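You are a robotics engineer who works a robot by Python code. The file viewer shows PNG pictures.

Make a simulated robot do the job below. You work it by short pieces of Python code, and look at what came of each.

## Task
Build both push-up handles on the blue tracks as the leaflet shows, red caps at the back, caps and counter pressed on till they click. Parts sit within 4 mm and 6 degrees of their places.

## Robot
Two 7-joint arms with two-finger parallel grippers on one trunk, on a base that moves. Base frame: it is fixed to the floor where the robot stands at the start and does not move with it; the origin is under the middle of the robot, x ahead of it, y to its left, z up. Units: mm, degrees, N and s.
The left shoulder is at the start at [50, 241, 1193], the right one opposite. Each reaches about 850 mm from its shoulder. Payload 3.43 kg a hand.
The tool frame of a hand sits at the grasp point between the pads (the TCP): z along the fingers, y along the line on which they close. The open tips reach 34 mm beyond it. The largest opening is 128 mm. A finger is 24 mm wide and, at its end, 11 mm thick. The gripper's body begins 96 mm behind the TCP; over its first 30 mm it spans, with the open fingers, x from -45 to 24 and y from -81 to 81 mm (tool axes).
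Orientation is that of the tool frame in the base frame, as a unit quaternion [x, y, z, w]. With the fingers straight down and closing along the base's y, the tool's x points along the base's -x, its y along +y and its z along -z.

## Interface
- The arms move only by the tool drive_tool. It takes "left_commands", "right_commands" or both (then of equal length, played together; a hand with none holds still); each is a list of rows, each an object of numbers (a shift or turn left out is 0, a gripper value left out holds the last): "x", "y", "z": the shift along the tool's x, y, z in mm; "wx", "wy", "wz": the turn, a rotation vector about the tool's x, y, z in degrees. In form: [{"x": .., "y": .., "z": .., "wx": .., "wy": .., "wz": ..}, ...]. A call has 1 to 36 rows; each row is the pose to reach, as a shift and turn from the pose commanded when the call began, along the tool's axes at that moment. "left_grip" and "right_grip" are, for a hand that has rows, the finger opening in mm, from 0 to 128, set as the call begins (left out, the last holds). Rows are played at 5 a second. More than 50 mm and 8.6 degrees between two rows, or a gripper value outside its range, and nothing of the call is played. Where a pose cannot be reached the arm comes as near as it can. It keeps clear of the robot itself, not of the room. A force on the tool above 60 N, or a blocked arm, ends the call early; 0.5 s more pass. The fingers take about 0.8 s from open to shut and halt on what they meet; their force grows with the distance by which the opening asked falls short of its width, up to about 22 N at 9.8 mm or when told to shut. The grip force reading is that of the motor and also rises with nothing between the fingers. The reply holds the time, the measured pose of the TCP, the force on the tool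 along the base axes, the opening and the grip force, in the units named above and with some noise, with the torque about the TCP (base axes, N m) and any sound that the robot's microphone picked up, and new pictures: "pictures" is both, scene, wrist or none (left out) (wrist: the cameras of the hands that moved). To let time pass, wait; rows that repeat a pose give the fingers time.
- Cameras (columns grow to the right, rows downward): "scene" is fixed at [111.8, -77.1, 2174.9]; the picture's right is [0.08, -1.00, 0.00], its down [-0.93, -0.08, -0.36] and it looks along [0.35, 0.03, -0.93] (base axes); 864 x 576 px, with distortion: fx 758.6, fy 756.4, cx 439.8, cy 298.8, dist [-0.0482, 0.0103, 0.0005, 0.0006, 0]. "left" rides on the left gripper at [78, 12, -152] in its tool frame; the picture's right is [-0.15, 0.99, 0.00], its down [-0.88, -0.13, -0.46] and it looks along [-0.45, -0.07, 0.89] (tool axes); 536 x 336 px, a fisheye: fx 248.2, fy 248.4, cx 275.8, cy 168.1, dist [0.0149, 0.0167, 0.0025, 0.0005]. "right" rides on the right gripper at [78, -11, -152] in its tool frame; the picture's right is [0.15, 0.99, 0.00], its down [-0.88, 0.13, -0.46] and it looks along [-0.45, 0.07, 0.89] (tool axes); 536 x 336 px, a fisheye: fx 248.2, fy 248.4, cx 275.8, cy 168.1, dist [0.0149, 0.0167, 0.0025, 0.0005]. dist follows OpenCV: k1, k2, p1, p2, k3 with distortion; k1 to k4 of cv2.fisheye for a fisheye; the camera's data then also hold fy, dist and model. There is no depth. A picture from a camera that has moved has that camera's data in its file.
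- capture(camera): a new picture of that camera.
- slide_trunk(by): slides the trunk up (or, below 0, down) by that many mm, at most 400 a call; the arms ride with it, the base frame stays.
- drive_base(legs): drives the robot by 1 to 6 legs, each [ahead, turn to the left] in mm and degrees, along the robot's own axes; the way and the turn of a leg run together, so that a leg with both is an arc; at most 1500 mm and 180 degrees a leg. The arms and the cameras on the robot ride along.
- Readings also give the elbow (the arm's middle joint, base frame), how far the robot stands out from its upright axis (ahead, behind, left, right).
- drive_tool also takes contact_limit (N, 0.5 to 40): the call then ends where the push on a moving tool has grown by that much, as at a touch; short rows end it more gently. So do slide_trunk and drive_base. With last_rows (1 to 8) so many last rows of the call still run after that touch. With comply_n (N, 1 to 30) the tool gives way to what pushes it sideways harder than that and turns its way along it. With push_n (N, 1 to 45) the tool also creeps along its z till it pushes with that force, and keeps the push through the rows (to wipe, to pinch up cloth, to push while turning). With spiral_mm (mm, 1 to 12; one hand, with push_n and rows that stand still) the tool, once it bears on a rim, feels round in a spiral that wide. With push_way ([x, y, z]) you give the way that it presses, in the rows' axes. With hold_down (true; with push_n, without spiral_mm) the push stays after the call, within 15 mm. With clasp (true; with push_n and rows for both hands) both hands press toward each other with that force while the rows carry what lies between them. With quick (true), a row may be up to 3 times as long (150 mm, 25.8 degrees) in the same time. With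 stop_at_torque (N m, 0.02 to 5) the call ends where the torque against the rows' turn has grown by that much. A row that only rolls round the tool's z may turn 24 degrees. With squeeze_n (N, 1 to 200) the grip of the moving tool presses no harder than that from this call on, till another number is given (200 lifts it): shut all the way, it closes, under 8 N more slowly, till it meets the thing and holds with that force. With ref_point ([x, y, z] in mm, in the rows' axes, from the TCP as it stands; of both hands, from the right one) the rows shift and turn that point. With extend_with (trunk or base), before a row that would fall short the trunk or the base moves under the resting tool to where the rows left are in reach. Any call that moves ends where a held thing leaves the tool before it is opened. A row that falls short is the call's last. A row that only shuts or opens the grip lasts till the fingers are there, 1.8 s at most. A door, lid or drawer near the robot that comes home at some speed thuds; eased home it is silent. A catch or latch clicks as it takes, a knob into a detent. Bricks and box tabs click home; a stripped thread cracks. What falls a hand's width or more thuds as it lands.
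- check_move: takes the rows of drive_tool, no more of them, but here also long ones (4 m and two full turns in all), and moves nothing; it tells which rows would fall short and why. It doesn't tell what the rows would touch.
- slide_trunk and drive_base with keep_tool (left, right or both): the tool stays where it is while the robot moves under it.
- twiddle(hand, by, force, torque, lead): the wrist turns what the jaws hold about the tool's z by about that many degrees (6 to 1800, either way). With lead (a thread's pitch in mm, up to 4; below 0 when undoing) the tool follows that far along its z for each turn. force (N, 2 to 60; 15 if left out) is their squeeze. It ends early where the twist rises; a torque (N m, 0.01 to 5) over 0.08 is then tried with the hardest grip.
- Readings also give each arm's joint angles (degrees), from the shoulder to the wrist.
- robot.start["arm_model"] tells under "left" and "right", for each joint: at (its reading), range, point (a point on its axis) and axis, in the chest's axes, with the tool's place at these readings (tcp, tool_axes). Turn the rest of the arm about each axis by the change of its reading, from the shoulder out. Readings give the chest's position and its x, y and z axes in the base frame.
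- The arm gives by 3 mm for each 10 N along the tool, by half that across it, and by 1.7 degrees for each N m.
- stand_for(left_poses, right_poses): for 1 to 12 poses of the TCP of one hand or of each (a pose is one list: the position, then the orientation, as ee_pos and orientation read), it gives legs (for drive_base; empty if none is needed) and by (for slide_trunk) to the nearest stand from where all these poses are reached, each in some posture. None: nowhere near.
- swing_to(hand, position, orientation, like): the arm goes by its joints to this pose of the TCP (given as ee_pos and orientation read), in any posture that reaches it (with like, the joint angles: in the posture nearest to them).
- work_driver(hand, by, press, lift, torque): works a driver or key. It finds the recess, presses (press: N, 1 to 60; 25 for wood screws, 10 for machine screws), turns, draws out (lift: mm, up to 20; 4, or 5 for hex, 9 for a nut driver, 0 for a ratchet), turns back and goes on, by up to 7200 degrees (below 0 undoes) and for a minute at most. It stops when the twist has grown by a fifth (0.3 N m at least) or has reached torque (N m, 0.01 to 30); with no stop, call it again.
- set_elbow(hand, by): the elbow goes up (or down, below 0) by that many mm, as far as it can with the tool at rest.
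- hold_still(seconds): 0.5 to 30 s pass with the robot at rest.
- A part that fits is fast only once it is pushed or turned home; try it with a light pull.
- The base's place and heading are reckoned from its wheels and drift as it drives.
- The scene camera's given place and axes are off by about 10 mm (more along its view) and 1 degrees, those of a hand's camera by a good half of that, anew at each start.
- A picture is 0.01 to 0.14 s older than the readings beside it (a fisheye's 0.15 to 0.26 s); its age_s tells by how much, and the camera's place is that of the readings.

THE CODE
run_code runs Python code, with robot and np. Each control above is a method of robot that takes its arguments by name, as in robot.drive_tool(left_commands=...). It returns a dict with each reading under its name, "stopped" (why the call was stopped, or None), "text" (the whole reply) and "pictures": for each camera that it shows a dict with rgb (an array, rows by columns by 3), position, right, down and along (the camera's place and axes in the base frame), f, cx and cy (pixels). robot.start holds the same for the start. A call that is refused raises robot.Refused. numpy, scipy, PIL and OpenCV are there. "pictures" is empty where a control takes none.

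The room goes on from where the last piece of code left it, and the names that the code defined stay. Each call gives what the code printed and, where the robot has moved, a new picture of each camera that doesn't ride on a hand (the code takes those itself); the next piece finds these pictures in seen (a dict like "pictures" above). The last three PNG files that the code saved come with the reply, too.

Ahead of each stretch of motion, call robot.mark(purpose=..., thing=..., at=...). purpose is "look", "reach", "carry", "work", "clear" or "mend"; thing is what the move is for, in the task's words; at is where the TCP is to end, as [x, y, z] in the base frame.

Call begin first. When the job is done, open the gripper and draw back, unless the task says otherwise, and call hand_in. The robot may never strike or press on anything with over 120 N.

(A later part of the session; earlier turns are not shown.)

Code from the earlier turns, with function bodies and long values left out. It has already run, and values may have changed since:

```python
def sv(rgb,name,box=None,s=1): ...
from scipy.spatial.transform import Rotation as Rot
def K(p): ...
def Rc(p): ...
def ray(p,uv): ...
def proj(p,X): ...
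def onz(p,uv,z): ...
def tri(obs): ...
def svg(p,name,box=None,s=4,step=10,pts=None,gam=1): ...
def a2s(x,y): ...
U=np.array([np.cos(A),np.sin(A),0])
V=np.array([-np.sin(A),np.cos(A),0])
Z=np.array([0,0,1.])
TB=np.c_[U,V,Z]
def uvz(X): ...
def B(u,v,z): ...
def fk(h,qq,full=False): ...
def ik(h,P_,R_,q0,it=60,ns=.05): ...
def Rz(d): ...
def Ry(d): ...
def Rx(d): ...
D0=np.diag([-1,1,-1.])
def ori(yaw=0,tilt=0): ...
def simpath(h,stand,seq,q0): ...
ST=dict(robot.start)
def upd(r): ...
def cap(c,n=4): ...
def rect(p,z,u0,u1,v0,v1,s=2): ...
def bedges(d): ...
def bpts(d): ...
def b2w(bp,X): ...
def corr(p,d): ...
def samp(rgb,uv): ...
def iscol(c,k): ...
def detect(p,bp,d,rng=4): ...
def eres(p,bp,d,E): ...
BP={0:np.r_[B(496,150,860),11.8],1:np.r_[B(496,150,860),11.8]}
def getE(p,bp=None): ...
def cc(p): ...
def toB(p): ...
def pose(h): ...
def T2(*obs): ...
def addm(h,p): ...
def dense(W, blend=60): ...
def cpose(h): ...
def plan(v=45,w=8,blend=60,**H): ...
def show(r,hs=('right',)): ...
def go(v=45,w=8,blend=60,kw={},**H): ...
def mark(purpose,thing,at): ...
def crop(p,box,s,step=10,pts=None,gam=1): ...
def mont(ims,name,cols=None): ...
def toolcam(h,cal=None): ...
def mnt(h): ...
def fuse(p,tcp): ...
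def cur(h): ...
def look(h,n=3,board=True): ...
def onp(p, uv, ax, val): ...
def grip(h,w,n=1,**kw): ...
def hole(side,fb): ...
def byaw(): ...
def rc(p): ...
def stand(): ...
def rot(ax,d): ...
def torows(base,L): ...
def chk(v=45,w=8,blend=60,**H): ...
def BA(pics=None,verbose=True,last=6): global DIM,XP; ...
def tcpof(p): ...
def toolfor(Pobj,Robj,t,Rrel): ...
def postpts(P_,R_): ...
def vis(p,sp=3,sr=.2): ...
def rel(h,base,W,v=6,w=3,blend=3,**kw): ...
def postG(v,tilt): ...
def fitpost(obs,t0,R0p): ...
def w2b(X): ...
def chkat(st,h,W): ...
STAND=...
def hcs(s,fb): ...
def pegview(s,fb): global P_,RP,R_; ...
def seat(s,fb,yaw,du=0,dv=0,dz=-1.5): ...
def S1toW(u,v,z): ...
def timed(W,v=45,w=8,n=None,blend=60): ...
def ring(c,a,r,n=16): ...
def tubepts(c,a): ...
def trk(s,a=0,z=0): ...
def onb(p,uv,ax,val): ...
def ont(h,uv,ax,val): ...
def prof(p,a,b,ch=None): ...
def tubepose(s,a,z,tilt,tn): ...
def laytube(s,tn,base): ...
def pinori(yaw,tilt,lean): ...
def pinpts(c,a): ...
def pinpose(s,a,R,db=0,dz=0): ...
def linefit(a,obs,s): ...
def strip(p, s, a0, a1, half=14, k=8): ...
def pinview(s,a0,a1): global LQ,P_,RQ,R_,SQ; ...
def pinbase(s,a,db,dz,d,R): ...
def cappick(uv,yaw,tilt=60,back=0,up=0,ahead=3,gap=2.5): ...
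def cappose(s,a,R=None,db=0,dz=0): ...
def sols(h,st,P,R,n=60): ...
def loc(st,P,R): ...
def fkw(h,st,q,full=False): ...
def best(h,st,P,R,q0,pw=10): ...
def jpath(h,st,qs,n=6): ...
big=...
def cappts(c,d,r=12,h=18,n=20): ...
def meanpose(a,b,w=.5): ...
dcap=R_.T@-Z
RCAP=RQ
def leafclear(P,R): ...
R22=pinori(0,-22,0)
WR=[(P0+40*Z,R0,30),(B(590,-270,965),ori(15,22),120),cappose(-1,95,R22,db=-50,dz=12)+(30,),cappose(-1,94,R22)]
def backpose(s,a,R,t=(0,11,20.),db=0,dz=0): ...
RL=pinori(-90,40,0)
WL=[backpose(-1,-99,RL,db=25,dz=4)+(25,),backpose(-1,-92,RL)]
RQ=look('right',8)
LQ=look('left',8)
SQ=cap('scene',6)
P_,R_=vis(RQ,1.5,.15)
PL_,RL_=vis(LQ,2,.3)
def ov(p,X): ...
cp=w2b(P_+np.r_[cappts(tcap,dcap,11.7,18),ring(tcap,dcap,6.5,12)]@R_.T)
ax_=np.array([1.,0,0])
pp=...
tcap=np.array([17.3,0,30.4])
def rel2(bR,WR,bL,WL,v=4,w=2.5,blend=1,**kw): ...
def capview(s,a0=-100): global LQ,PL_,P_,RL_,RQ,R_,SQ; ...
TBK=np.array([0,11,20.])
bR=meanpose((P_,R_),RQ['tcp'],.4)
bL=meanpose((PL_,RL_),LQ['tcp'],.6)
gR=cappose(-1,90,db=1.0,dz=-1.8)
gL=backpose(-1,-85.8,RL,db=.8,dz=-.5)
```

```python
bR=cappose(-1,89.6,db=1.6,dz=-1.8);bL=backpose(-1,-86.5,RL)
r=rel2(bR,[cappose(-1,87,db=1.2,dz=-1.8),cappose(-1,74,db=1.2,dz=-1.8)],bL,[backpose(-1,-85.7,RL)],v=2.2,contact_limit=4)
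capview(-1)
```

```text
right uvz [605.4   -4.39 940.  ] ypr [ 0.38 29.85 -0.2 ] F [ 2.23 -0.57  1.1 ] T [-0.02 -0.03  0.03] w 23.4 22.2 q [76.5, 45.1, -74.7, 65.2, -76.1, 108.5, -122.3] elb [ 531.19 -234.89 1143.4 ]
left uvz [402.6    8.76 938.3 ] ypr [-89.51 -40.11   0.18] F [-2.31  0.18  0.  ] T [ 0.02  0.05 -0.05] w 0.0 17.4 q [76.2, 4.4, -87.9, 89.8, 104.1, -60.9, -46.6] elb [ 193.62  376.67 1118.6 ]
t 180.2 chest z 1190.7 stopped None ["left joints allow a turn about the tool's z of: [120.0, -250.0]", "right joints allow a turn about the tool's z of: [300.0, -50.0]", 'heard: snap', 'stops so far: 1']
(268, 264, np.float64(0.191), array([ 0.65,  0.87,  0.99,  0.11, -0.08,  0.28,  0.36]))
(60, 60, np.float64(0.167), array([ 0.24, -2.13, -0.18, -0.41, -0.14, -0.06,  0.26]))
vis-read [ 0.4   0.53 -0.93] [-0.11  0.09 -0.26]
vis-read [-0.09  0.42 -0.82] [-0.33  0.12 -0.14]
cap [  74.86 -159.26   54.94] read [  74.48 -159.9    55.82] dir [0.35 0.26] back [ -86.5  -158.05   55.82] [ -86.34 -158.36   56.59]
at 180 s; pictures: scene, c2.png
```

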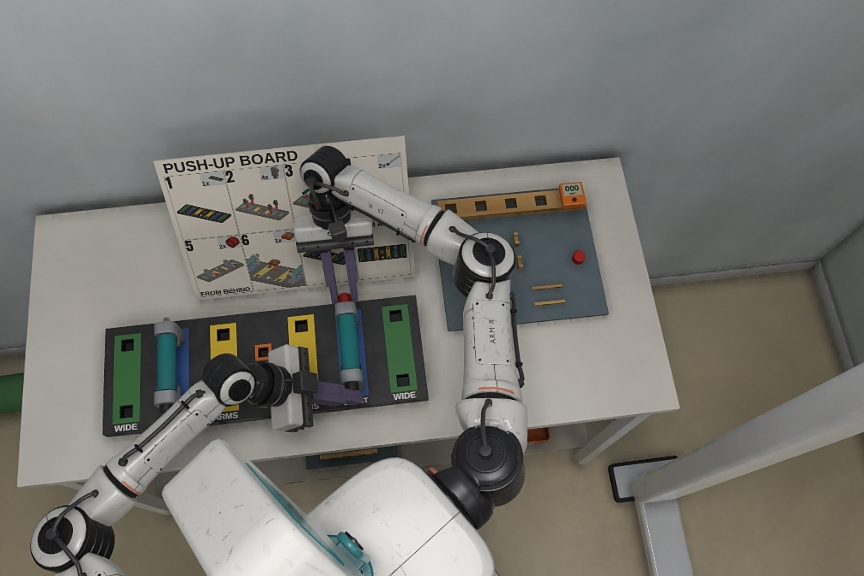

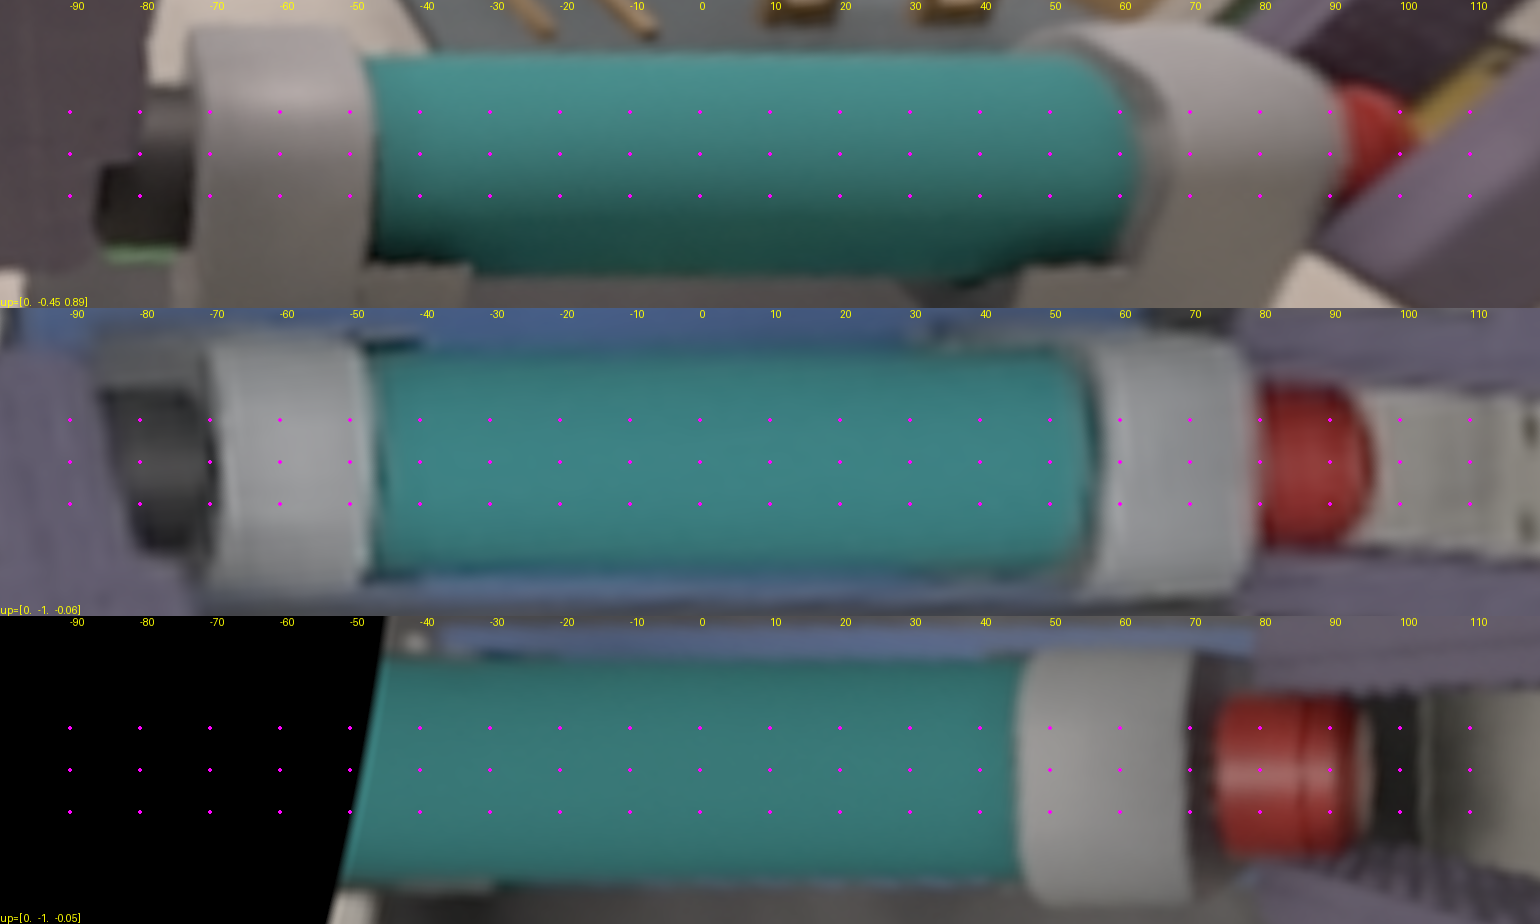

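```python
r=rel2(cappose(-1,74),[cappose(-1,72.8)],backpose(-1,-85.7,RL),[backpose(-1,-84.8,RL)],v=2.2,contact_limit=10)
r=rel2(cappose(-1,72.8),[cappose(-1,77.6)],backpose(-1,-84.8,RL),[backpose(-1,-89,RL)],v=2.2,contact_limit=4)
capview(-1)
```

```text
right uvz [605.46  -4.1  940.1 ] ypr [ 0.62 29.89 -0.25] F [ 3.77 -2.01  2.4 ] T [-0.01 -0.04  0.18] w 23.4 22.1 q [76.5, 45.0, -74.7, 65.0, -76.2, 108.6, -122.5] elb [ 528.78 -232.75 1141.3 ]
left uvz [405.16   5.87 937.  ] ypr [-89.44 -40.09  -0.02] F [-5.25  0.79  0.3 ] T [ 0.    0.07 -0.05] w 0.0 16.6 q [76.2, 4.2, -87.9, 89.5, 104.2, -61.0, -46.7] elb [ 193.95  378.23 1118.9 ]
t 180.9 chest z 1190.7 stopped None ["left joints allow a turn about the tool's z of: [120.0, -250.0]", "right joints allow a turn about the tool's z of: [300.0, -50.0]", 'stops so far: 1']
right uvz [607.18  -4.66 939.3 ] ypr [ 0.41 30.21 -0.15] F [-3.35  0.09  0.5 ] T [-0.01  0.02  0.03] w 23.4 21.9 q [76.6, 44.7, -74.7, 64.0, -76.2, 108.8, -122.9] elb [ 528.48 -230.75 1139.8 ]
left uvz [399.74   6.8  940.7 ] ypr [-89.51 -40.11   0.18] F [-0.35  0.79 -0.8 ] T [-0.01  0.02  0.02] w 0.0 17.5 q [76.2, 4.8, -87.9, 90.9, 103.6, -60.5, -45.7] elb [ 194.5   378.42 1118.  ]
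t 182.0 chest z 1190.6 stopped None ["left joints allow a turn about the tool's z of: [120.0, -250.0]", "right joints allow a turn about the tool's z of: [300.0, -50.0]", 'stops so far: 1']
(261, 261, np.float64(0.181), array([ 1.2 , -0.01,  0.51,  0.04, -0.11,  0.05,  0.37]))
(61, 61, np.float64(0.164), array([-0.9 , -2.22, -0.36, -0.46,  0.15,  0.11,  0.27]))
vis-read [-0.3   0.86 -0.42] [-0.11  0.01 -0.05]
vis-read [-0.3   0.71 -0.54] [-0.4  -0.07  0.03]
cap [  75.78 -158.92   55.42] read [  76.08 -159.78   55.83] dir [0.13 0.52] back [ -89.15 -159.09   56.9 ] [ -88.88 -159.71   57.34]
at 182 s; pictures: scene, c2.png
```

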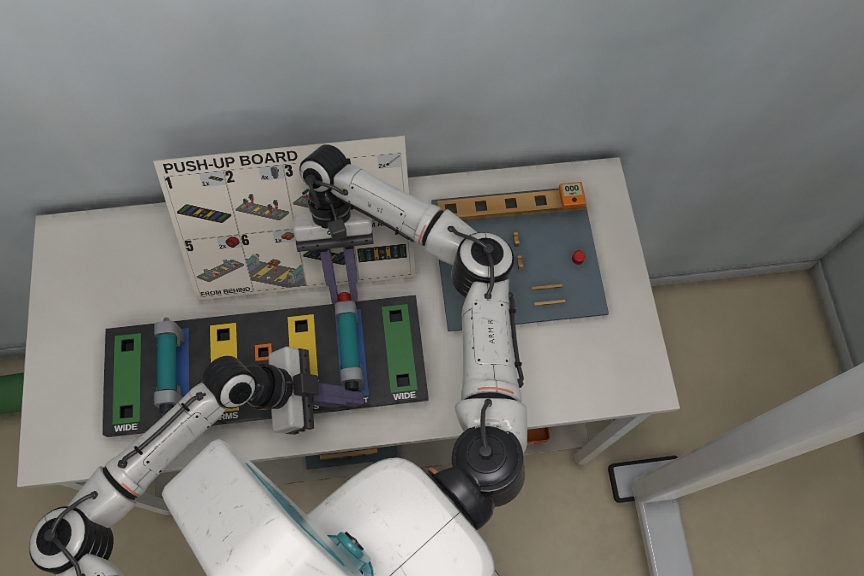

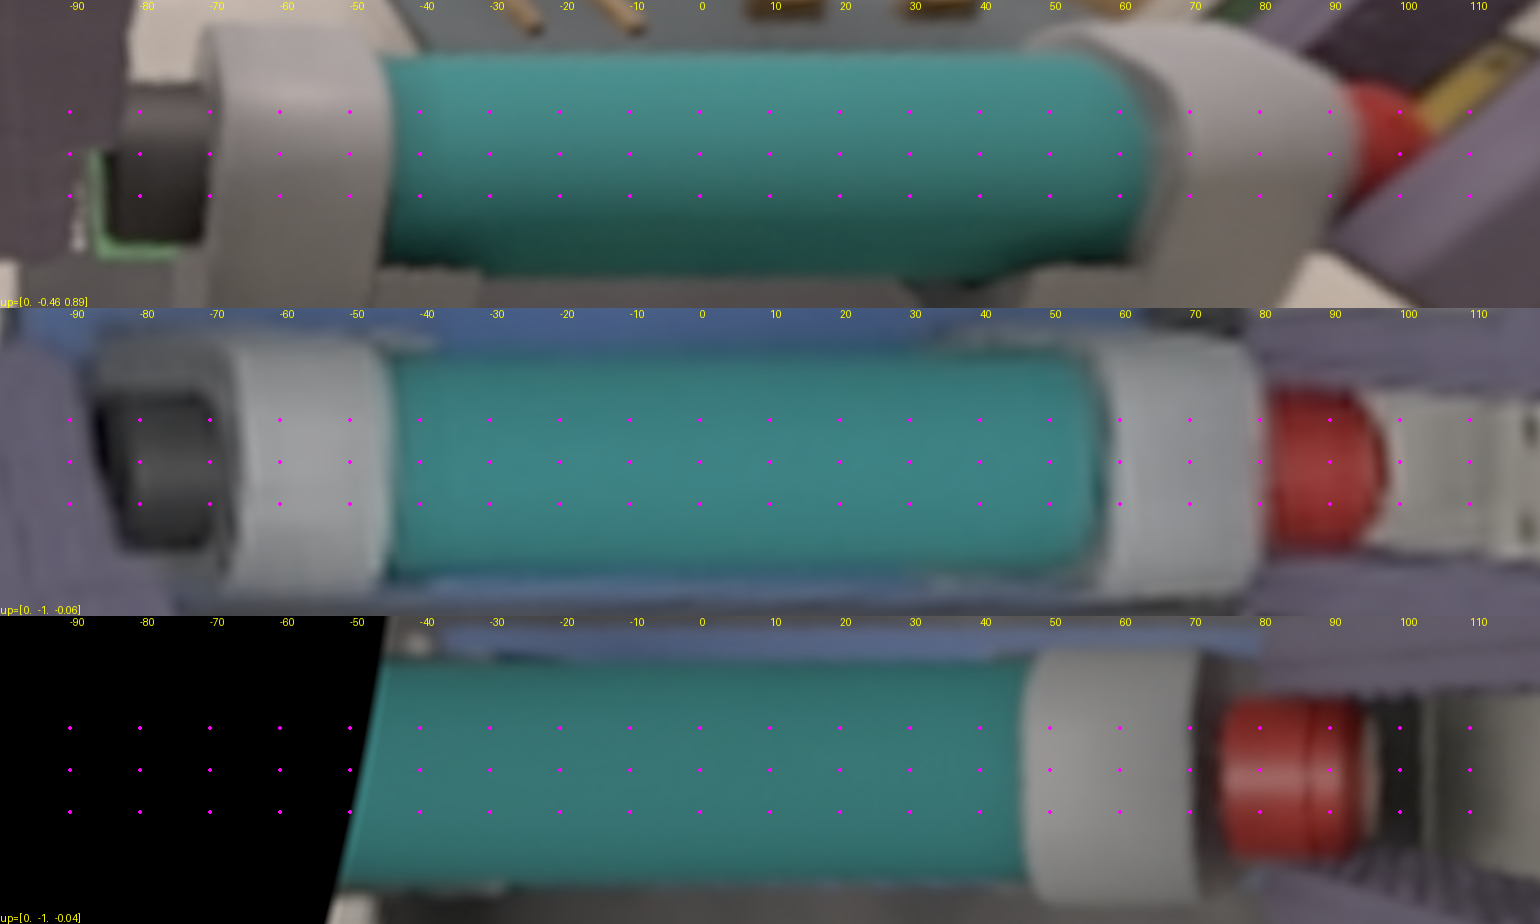

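```python
r=rel('right',cappose(-1,77.6),[cappose(-1,74.3)],v=4)
P0,R0=cur('right');PL0,RL0=cur('left')
cap1=(649.8,-459.0)
WR=[(P0+60*Z+6*U,pinori(0,-24,0),22),(B(610,-260,985),ori(15,22),120),cappick(cap1,20,back=30,up=24)]
WL=[(PL0-25*U+20*V+15*Z,RL0)]
print([leafclear(*w) for w in timed([(P0,R0)]+WR,45,6)])
if chk(w=6,right=WR,left=WL):
    mark('clear','red cap',WR[0][0])
    grip('right',44)
    mark('reach','red cap',cappick(cap1,20)[0])
    r=go(w=6,right=WR,left=WL)
    RQ=look('right',6,board=False);LQ=look('left',6);vis(LQ);SQ=cap('scene',6);SQ['stand']=0
    pts=proj(cc(RQ),cappts(B(*cap1,848.5),-Z,11.7))
    ps=proj(cc(SQ),b2w(BP[0],w2b(cappts(B(*cap1,848.5),-Z))))
    mont([crop(RQ,(240,85,310,155),9,10,pts,.6),crop(SQ,(555,230,615,300),9,10,ps,.6)],'c.png')
    mont([strip(p,-1,-100,120,22,7) for p in (LQ,SQ)]+[strip(SQ,1,-100,120,22,7)],'c2.png',1)
```

```text
right uvz [604.36  -3.46 939.8 ] ypr [ 0.17 29.96 -0.13] F [1.08 0.28 3.  ] T [-0.01 -0.01 -0.01] w 23.4 22.1 q [76.4, 45.3, -74.6, 65.4, -76.1, 108.4, -122.1] elb [ 529.33 -232.56 1141.  ]
t 182.9 chest z 1190.7 stopped None ["right joints allow a turn about the tool's z of: [300.0, -50.0]", 'stops so far: 1']
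[18, 25, 40, 56, 73, 72, 75, 73, 145, 154, None, None, None, None, None, None, None, None, None, None, None]
21 every row is in reach
right uvz [604.85  -4.08 938.5 ] ypr [ 0.17 29.96 -0.13] F [0.51 0.51 0.8 ] T [ 0.01 -0.01  0.01] w 44.1 0.1 q [76.3, 45.3, -74.6, 65.4, -76.1, 108.3, -122.2] elb [ 529.28 -233.78 1142.1 ]
t 183.7 chest z 1190.6 stopped None ["right joints allow a turn about the tool's z of: [300.0, -50.0]", 'stops so far: 1']
right uvz [ 609.66 -375.2   941.4 ] ypr [ 17.32 -42.13   0.46] F [-0.11  0.43 -0.4 ] T [-0.01 -0.02 -0.01] w 44.1 0.1 q [55.5, 133.2, -95.5, 121.1, -90.8, 9.7, -171.7] elb [ 228.21 -485.63 1300.9 ]
left uvz [378.38  25.36 950.7 ] ypr [-89.47 -40.15   0.34] F [-0.52 -1.02 -0.4 ] T [-0.02 -0.01 -0.01] w 0.0 17.0 q [77.7, 10.0, -87.6, 97.5, 104.5, -60.5, -43.9] elb [ 178.77  404.39 1126.9 ]
t 187.6 chest z 1190.9 stopped None ['right hand out of reach, approached as far as the arm can: row 15 (row 15: joint 7 at its end (1 is at the shoulder); short by 29.0 mm and 5.0 degrees)', "left joints allow a turn about the tool's z of: [130.0, -250.0]", "right joints allow a turn about the tool's z of: [360.0, -70.0]", 'stops so far: 1']
(77, 74, np.float64(0.202), array([-1.46, -3.78,  1.71, -0.56,  0.68,  0.28,  0.22]))
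vis-read [ 0.96 -0.75 -2.07] [-0.52 -0.29  0.39]
at 188 s; pictures: scene, c.png, c2.png
```

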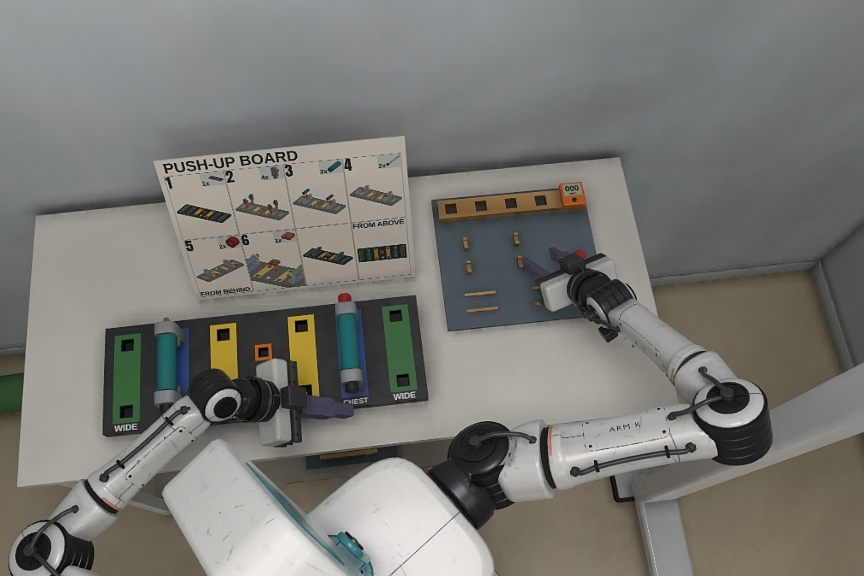

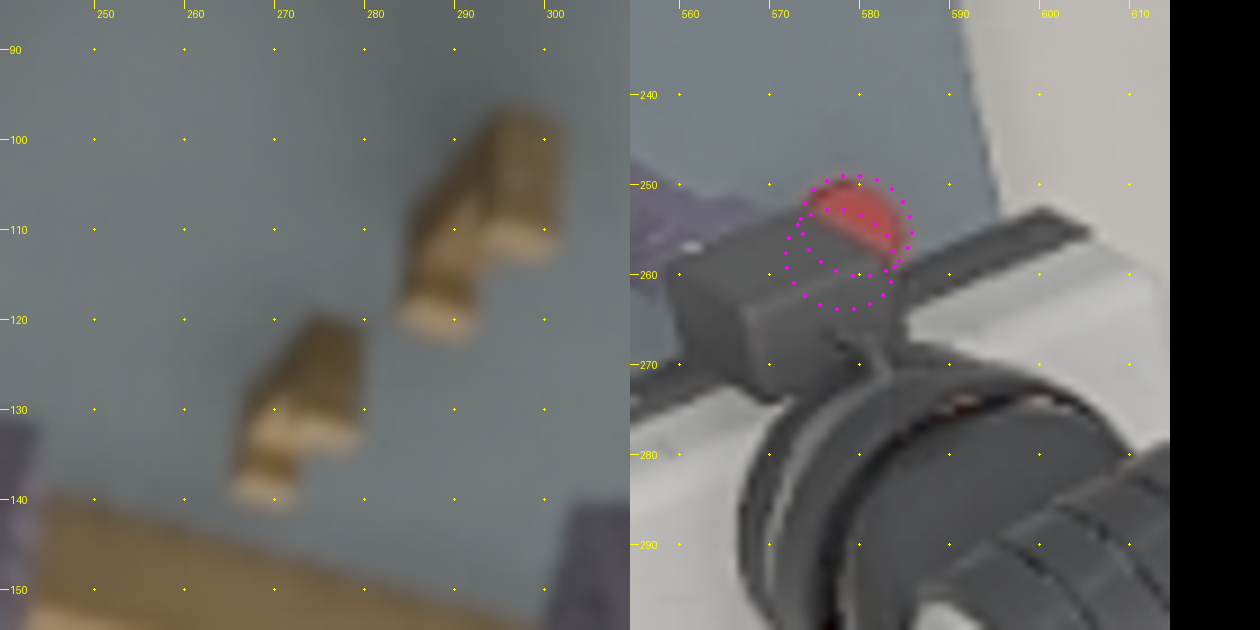

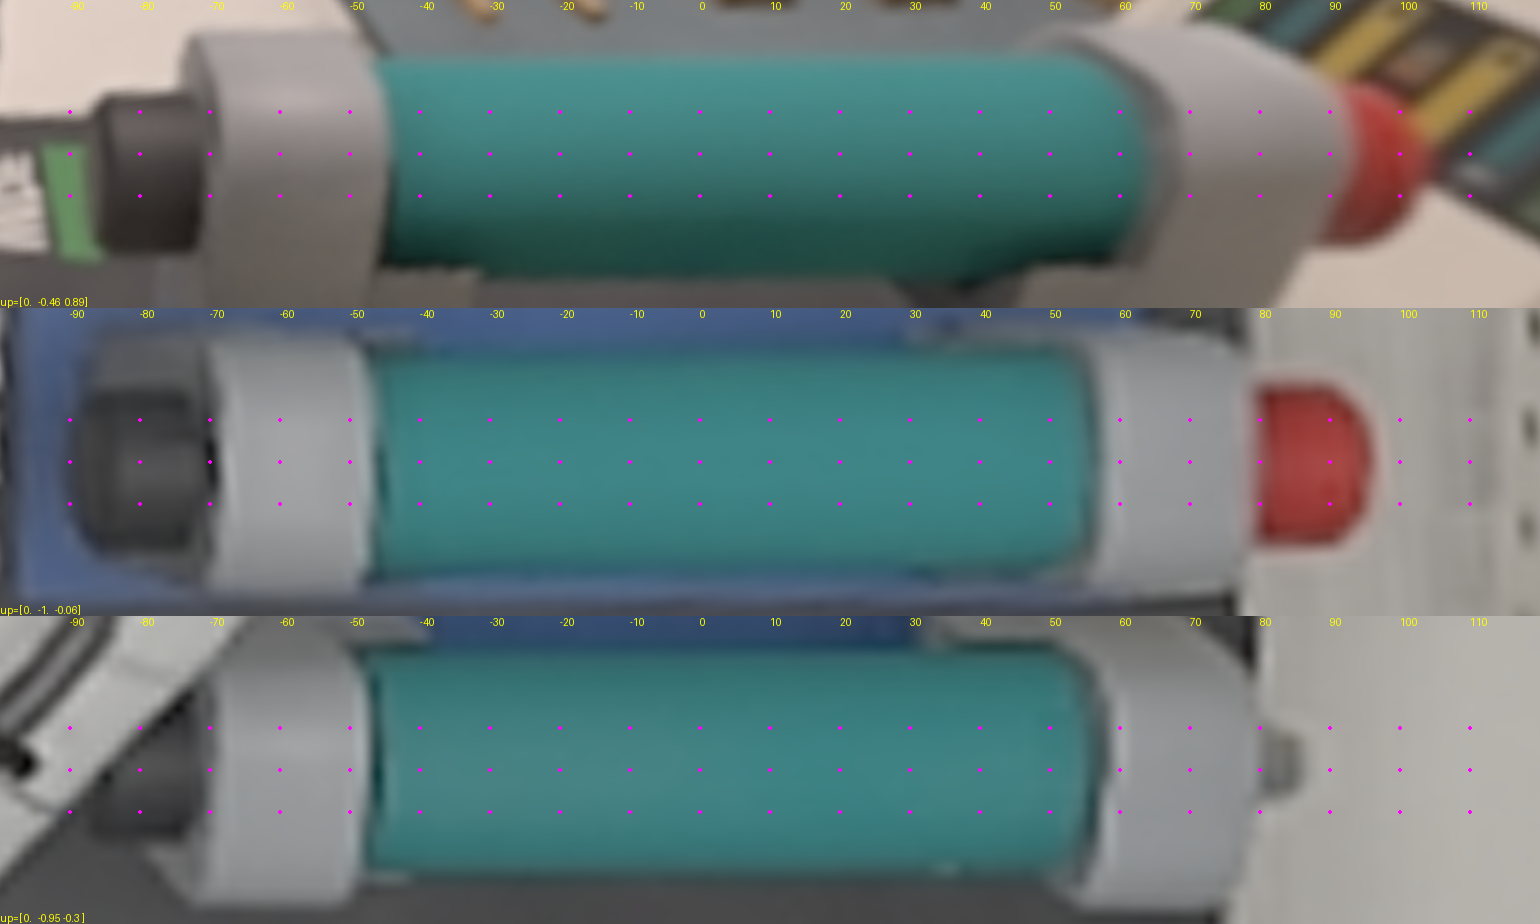

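```python
st=stand();q0=np.array(ST['right_joint angles']);P0,R0=cur('right')
for yaw in (20,25):
    q2,m2,e2=best('right',st,*cappick(cap1,yaw,back=30,up=24),[53,128,-120,100,-118,-39,-151]);print(yaw,np.round(q2),m2)
    JP=jpath('right',st,[q0,q2],4)
    for P,R,pts in JP: print(np.round(uvz(P)),Rot.from_matrix(TB.T@R@D0).as_euler('ZYX',degrees=True),'el',np.round(uvz(pts[3])))
    chk(v=25,w=4,right=[w[:2] for w in JP]+[cappick(cap1,yaw)])
    chk(v=25,w=4,right=[cappick(cap1,yaw,back=30,up=24),cappick(cap1,yaw)])
print(uvz(fkw('right',st,q0)[0]-P0))
```

```text
20 [  60.  127. -123.   97. -122.  -35. -150.] 20.079208724109662
[ 626. -411.  933.] [ 15.7  -48.46  -1.18] el [ 235. -487. 1292.]
[ 630. -442.  924.] [ 16.1  -53.77  -2.31] el [ 240. -490. 1284.]
[ 622. -464.  913.] [ 17.96 -57.69  -2.26] el [ 244. -492. 1275.]
[ 602. -476.  901.] [ 20. -60.   0.] el [ 248. -494. 1267.]
12 every row is in reach
11 every row is in reach
25 [  52.  122. -122.   92. -122.  -44. -148.] 23.919762474716293
[ 631. -415.  931.] [ 16.23 -49.    -1.61] el [ 244. -486. 1295.]
[ 637. -448.  922.] [ 18.08 -54.59  -3.27] el [ 257. -487. 1288.]
[ 628. -469.  912.] [ 21.75 -58.36  -3.34] el [ 270. -488. 1282.]
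[ 604. -480.  901.] [ 25. -60.   0.] el [ 281. -488. 1274.]
12 every row is in reach
11 every row is in reach
[0.89 2.45 0.43]
at 188 s; pictures: scene
```

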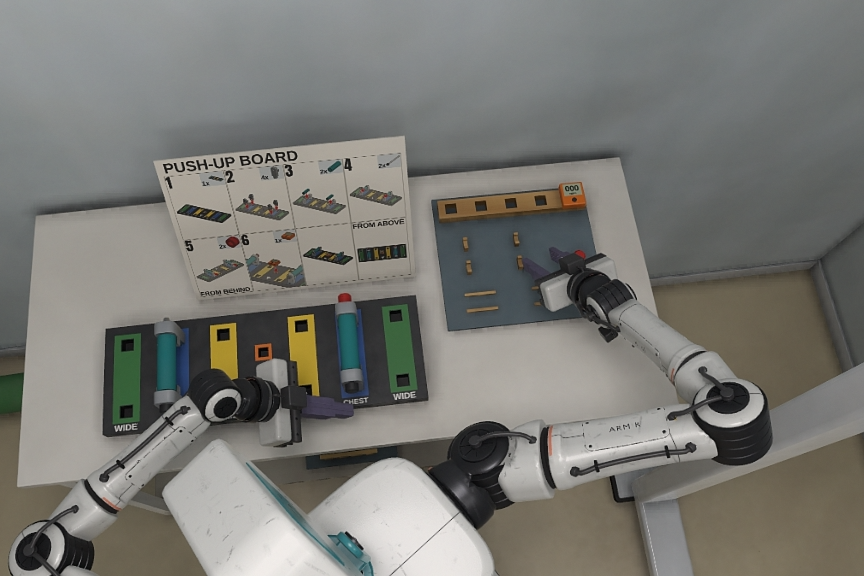

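```python
r=go(v=25,w=4,right=[w[:2] for w in JP])
RQ=look('right',6,board=False);SQ=cap('scene',8);SQ['stand']=0
pts=proj(cc(RQ),cappts(B(*cap1,848.5),-Z,11.7))
ps=proj(cc(SQ),b2w(BP[0],w2b(cappts(B(*cap1,848.5),-Z))))
print(uvz(RQ['tcp'][0]-JP[-1][0]))
mont([crop(RQ,(240,85,310,155),9,10,pts,.6),crop(SQ,(555,230,615,300),9,10,ps,.6)],'c.png')
```

```text
right uvz [ 600.55 -481.38  898.8 ] ypr [ 25.03 -59.84   0.06] F [ 0.69  0.37 -0.1 ] T [ 0.01 -0.    0.01] w 44.1 0.0 q [46.4, 119.7, -121.3, 91.6, -116.3, -47.8, -150.9] elb [ 296.81 -484.43 1280.9 ]
t 189.9 chest z 1191.1 stopped None ["right joints allow a turn about the tool's z of: [320.0, -50.0]", 'stops so far: 1']
[-3.46 -0.93 -2.66]
at 190 s; pictures: scene, c.png
```

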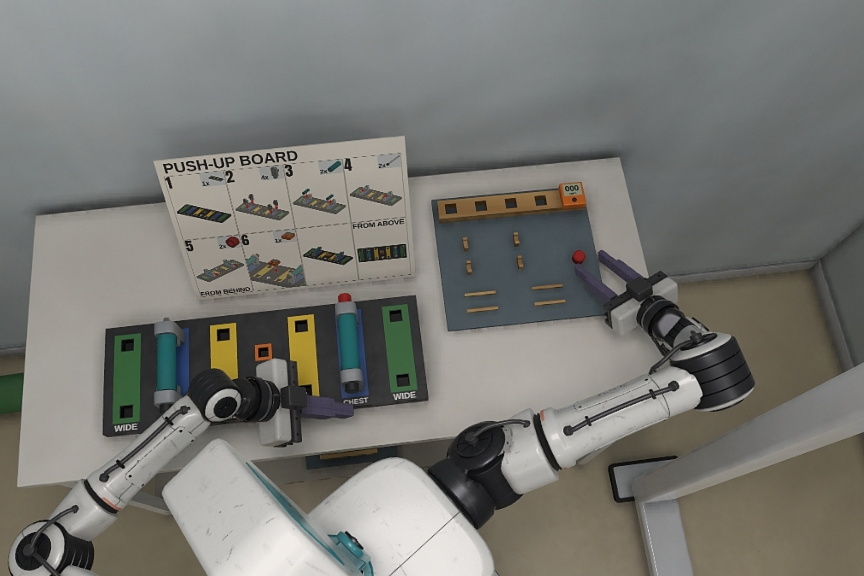

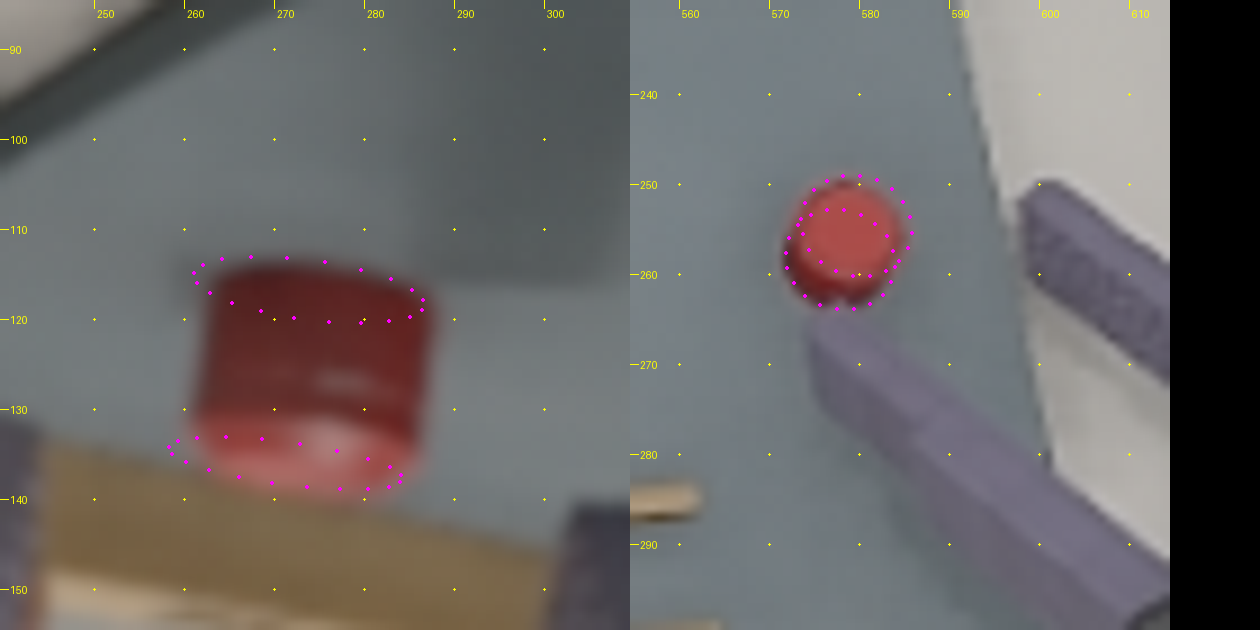

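```python
base=meanpose(JP[-1][:2],RQ['tcp'],.85)
cap1=(649.5,-458.0)
Wp=cappick(cap1,25,ahead=5.3,gap=4.2)
r=rel('right',base,[cappick(cap1,25,back=8,up=4),Wp],v=5,blend=8,contact_limit=4)
RQ=look('right',6,board=False);SQ=cap('scene',8);SQ['stand']=0
P_,R_=RQ['tcp'];print('err',uvz(P_-Wp[0]),'corner',uvz(P_+R_@[12,0,34.]),'tcap',R_.T@(B(*cap1,848.5)-P_))
pts=proj(toolcam('right'),cappts(tcap,dcap,11.5))
ps=proj(cc(SQ),b2w(BP[0],w2b(np.r_[cappts(B(*cap1,847),-Z),[P_+R_@[x,y,34.] for x in (-12,12) for y in (-22,22)]])))
mont([crop(RQ,(230,110,320,180),10,10,pts,.6),crop(SQ,(550,225,610,295),10,10,ps,.6)],'c.png')
```

```text
right uvz [ 634.62 -465.51  879.8 ] ypr [ 24.66 -60.02   0.49] F [1.08 0.28 0.1 ] T [ 0.02  0.03 -0.01] w 44.1 0.1 q [48.2, 114.3, -120.1, 88.5, -113.7, -44.7, -151.5] elb [ 316.3  -482.58 1259.  ]
t 192.4 chest z 1191.1 stopped None ["right joints allow a turn about the tool's z of: [320.0, -50.0]", 'stops so far: 1']
err [ 1.   -0.01  1.16] corner [ 655.28 -455.64  852.39] tcap [18.48  0.3  30.54]
at 192 s; pictures: scene, c.png
```

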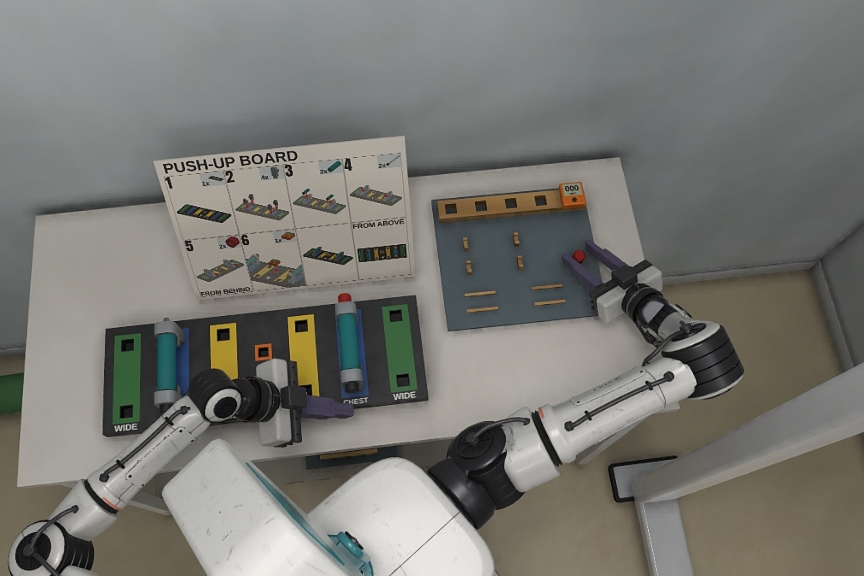

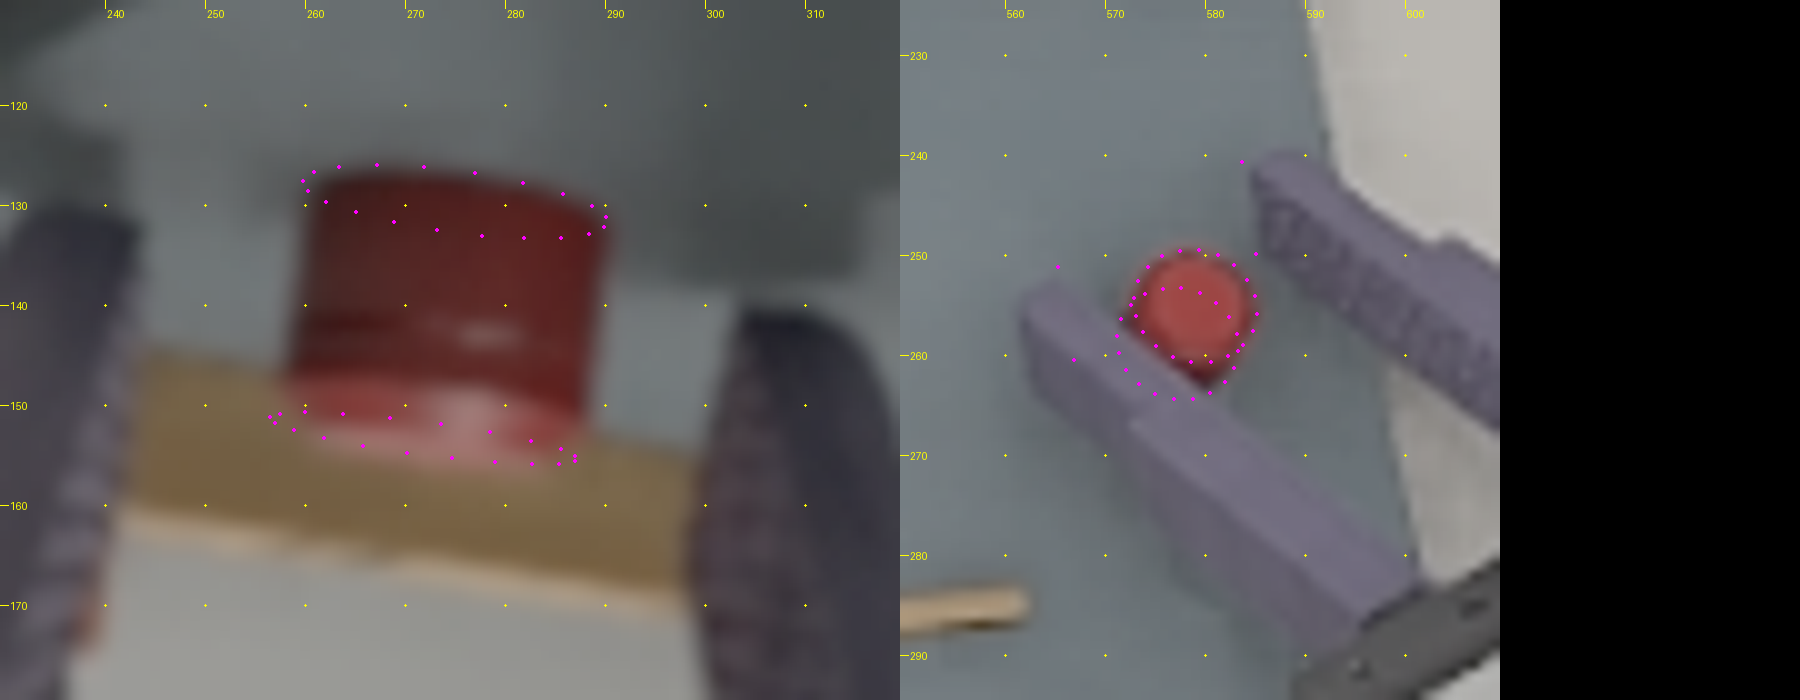

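```python
t1=R_.T@(B(*cap1,848.5)-P_)
r=grip('right',0)
RQ=look('right',8,board=False);P_,R_=RQ['tcp'];t2=R_.T@(B(*cap1,848.5)-P_);print(t1,t2,R_.T@-Z)
tcap=(t1+t2)/2*[1,0,1];RCAP1=RQ
pts=proj(toolcam('right'),cappts(tcap,dcap,11.5))
mont([crop(RQ,(235,110,310,180),10,10,pts,.6),crop(RCAP,(235,110,310,180),10,10,pts,.6)],'c.png')
st=stand();print(st)
def unspin(w,dh,c=None):
    c=B(st[0],st[1],0) if c is None else c
    return (Rz(-dh)@(w[0]-c)+c,Rz(-dh)@w[1])+tuple(w[2:])
P0,R0=cur('right')
TBK2=np.array([-11,0,33.5])
for dh in (35,40,45):
    carry=unspin((B(545,190,1010),ori(15,0)),dh)
    WR=[(P0+40*Z,R0,25),(B(630,-415,945),ori(18,48),40),(B(600,-280,990),ori(5,22),80),carry]
    print(dh,uvz(carry[0]))
    chk(w=6,right=WR+[unspin(w,dh) for w in (cappose(1,95,R22,db=-50,dz=12),cappose(1,93),cappose(1,72))])
    for yaw,tilt in ((0,30),(-20,35)):
        chk(left=[unspin(backpose(1,a,pinori(yaw,tilt,0),TBK2),dh) for a in (-100,-83)])
    print(np.round(best('right',(st[0],st[1],st[2]+dh,st[3]),*cappose(1,93),[77,43,-75,59,-77,109,-126])[0]))
```

```text
right uvz [ 634.5  -465.59  879.8 ] ypr [ 24.66 -60.02   0.49] F [ 0.51 -0.    0.4 ] T [-0.02 -0.03  0.  ] w 22.9 22.0 q [48.2, 114.3, -120.1, 88.5, -113.7, -44.7, -151.5] elb [ 316.3  -482.58 1259.  ]
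t 193.4 chest z 1191.1 stopped None ["right joints allow a turn about the tool's z of: [320.0, -50.0]", 'stops so far: 1']
[18.48  0.3  30.54] [18.42  0.27 30.68] [ 0.87 -0.    0.5 ]
(np.float64(47.00967031660306), np.float64(-25.348982163477277), 35.2, 1191.1)
35 [ 578.46 -134.58 1010.  ]
24 right hand would fall short: row 20, 21, 22, 23, 24 (row 20: joint 1 at its end (1 is at the shoulder); short by 6.0 mm and 1.0 degrees; another posture of the arm reaches the last pose; with extend_with the robot looks for a place from which the rows are in reach)
12 every row is in reach
10 every row is in reach
[  95.   48. -118.   39.  -44.   94. -124.]
40 [ 566.92 -180.48 1010.  ]
25 every row is in reach
12 every row is in reach
9 every row is in reach
[  97.   59. -117.   48.  -47.   93. -121.]
45 [ 551.42 -225.21 1010.  ]
25 every row is in reach
11 every row is in reach
9 every row is in reach
[  99.   69. -116.   55.  -51.   92. -119.]
at 193 s; pictures: scene, c.png
```

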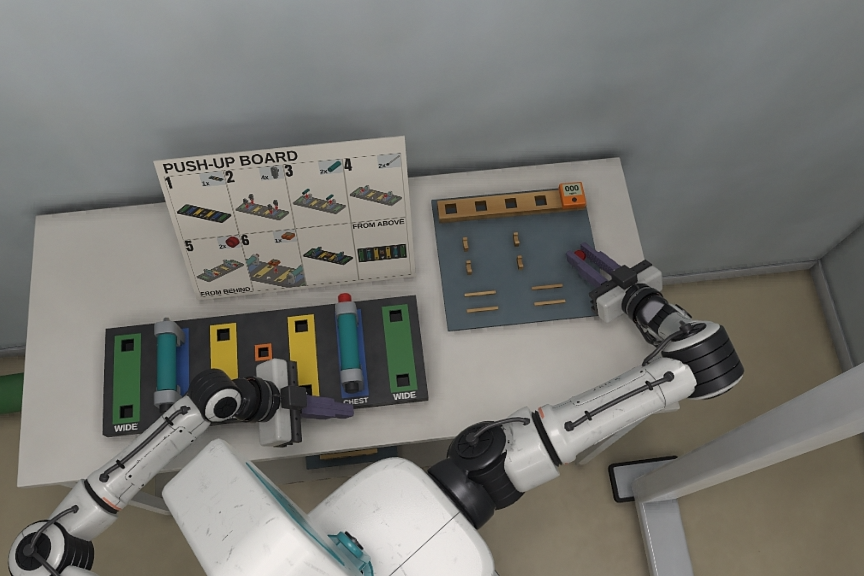

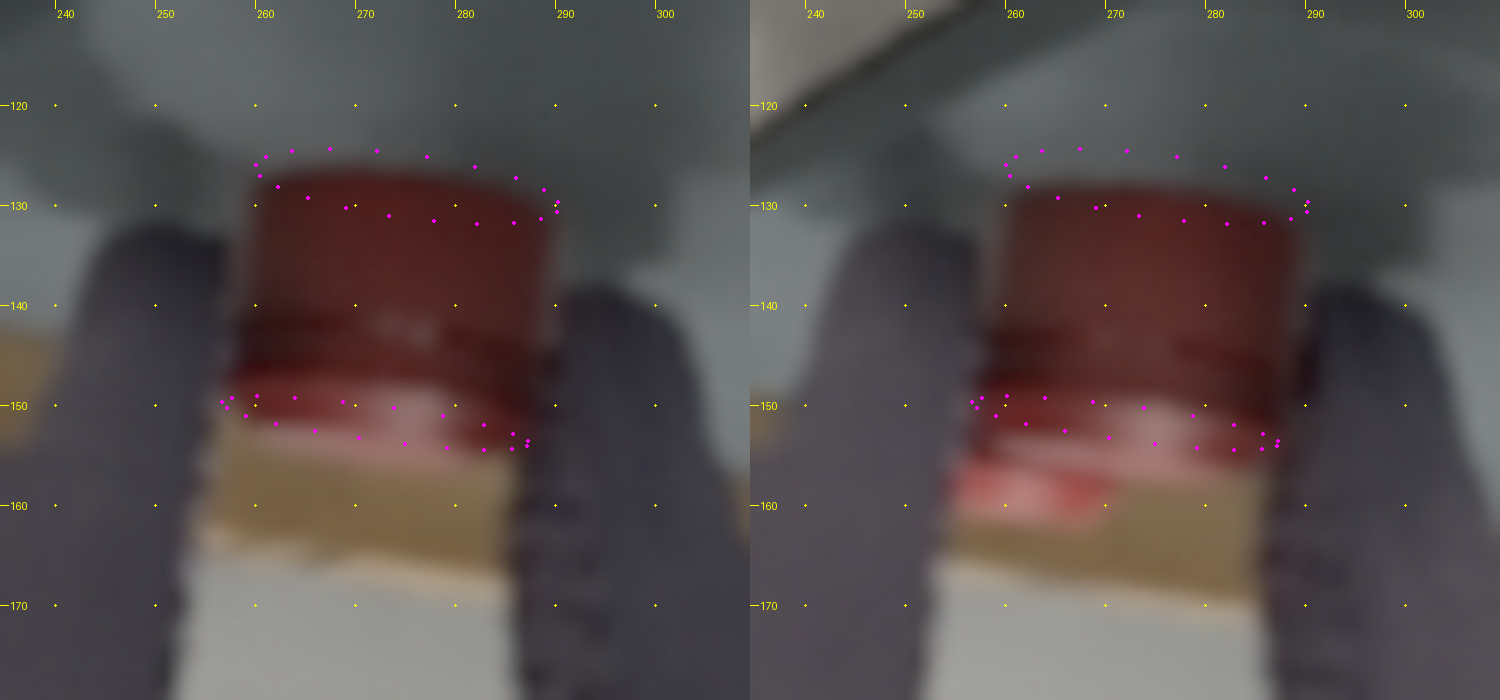

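```python
dh=42
carry=unspin((B(570,245,1000),ori(10,-20)),dh);print(uvz(carry[0]))
fin=[unspin(w,dh) for w in (cappose(1,95,R22,db=-40,dz=20),cappose(1,93),cappose(1,72))]
test=[unspin(w,28) for w in (cappose(1,40),)]
opts=[[(P0+40*Z,R0,25),(B(610,-290,965),ori(15,22),100),carry],
      [(P0+35*Z,R0,20),(B(640,-415,930),ori(18,49),40),(B(610,-300,950),ori(10,15),80),carry],
      [(P0+35*Z,R0,20),(B(620,-340,935),ori(15,25),80),carry]]
for WR in opts:
    chk(w=6,right=WR+fin);chk(w=6,right=WR+test)
    qq=np.array(ST['right_joint angles']);o=[]
    for p,R in timed([(P0,R0)]+WR,45,6):
        qq,e,pts=ik('right',*loc(st,p,R),qq,20,0);o.append(np.round(qq).astype(int).tolist())
    print(o[::2])
```

```text
[ 616.57 -174.39 1000.  ]
25 right hand would fall short: row 9, 10, 11, 12, 13, 14, 15, 16, 17, 18, 19, 20, 21, 22, 23, 24, 25 (row 9: joint 2 at its end (1 is at the shoulder); short by 15.0 mm and 5.0 degrees; another posture of the arm reaches the last pose; with extend_with the robot looks for a place from which the rows are in reach)
26 right hand would fall short: row 9, 10, 11, 12, 13, 14, 15, 16, 17, 18, 19, 20, 21, 22, 23, 24, 25, 26 (row 9: joint 2 at its end (1 is at the shoulder); short by 15.0 mm and 5.0 degrees; another posture of the arm reaches the last pose; with extend_with the robot looks for a place from which the rows are in reach)
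[[46, 117, -117, 91, -116, -44, -150], [35, 127, -100, 106, -117, -26, -144], [21, 133, -81, 118, -111, -11, -138], [-6, 144, -61, 123, -108, -12, -118], [-13, 147, -50, 121, -164, -13, -44], [-21, 147, -43, 117, -164, -25, -24], [-26, 147, -39, 110, -164, -38, -8], [-30, 147, -36, 102, -164, -50, 5], [-33, 147, -33, 94, -164, -60, 17], [-35, 147, -31, 90, -164, -65, 22], [-35, 147, -30, 90, -164, -66, 23]]
25 right hand would fall short: row 10, 11, 12, 13, 14, 15, 16, 17, 18, 19, 20, 21, 22, 23, 24, 25 (row 10: joint 2, 5 at its end (1 is at the shoulder); short by 19.0 mm and 6.0 degrees; another posture of the arm reaches the last pose; with extend_with the robot looks for a place from which the rows are in reach)
26 right hand would fall short: row 10, 11, 12, 13, 14, 15, 16, 17, 18, 19, 20, 21, 22, 23, 24, 25, 26 (row 10: joint 2, 5 at its end (1 is at the shoulder); short by 19.0 mm and 6.0 degrees; another posture of the arm reaches the last pose; with extend_with the robot looks for a place from which the rows are in reach)
[[46, 117, -117, 91, -116, -44, -150], [41, 126, -101, 106, -115, -22, -147], [29, 130, -85, 116, -107, -5, -143], [-7, 140, -63, 120, -100, -12, -126], [-16, 147, -52, 119, -154, -13, -56], [-23, 147, -45, 115, -164, -25, -27], [-28, 147, -41, 109, -164, -38, -10], [-31, 147, -37, 101, -164, -50, 4], [-34, 147, -33, 94, -164, -60, 16], [-35, 147, -31, 90, -164, -65, 22], [-35, 147, -30, 90, -164, -66, 23]]
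25 right hand would fall short: row 10, 11, 12, 13, 14, 15, 16, 17, 18, 19, 20, 21, 22, 23, 24, 25 (row 10: joint 2, 5 at its end (1 is at the shoulder); short by 9.0 mm and 3.0 degrees; another posture of the arm reaches the last pose; with extend_with the robot looks for a place from which the rows are in reach)
26 right hand would fall short: row 10, 11, 12, 13, 14, 15, 16, 17, 18, 19, 20, 21, 22, 23, 24, 25, 26 (row 10: joint 2, 5 at its end (1 is at the shoulder); short by 10.0 mm and 3.0 degrees; another posture of the arm reaches the last pose; with extend_with the robot looks for a place from which the rows are in reach)
[[46, 117, -117, 91, -116, -44, -150], [36, 125, -101, 104, -117, -27, -144], [20, 129, -83, 113, -113, -13, -137], [-6, 138, -64, 118, -109, -13, -120], [-17, 147, -54, 117, -142, -14, -68], [-22, 147, -46, 114, -164, -24, -29], [-27, 147, -42, 108, -164, -36, -12], [-30, 147, -37, 101, -164, -48, 3], [-34, 147, -33, 94, -164, -60, 16], [-35, 147, -31, 90, -164, -65, 22], [-35, 147, -30, 90, -164, -66, 23]]
at 193 s; pictures: scene
```

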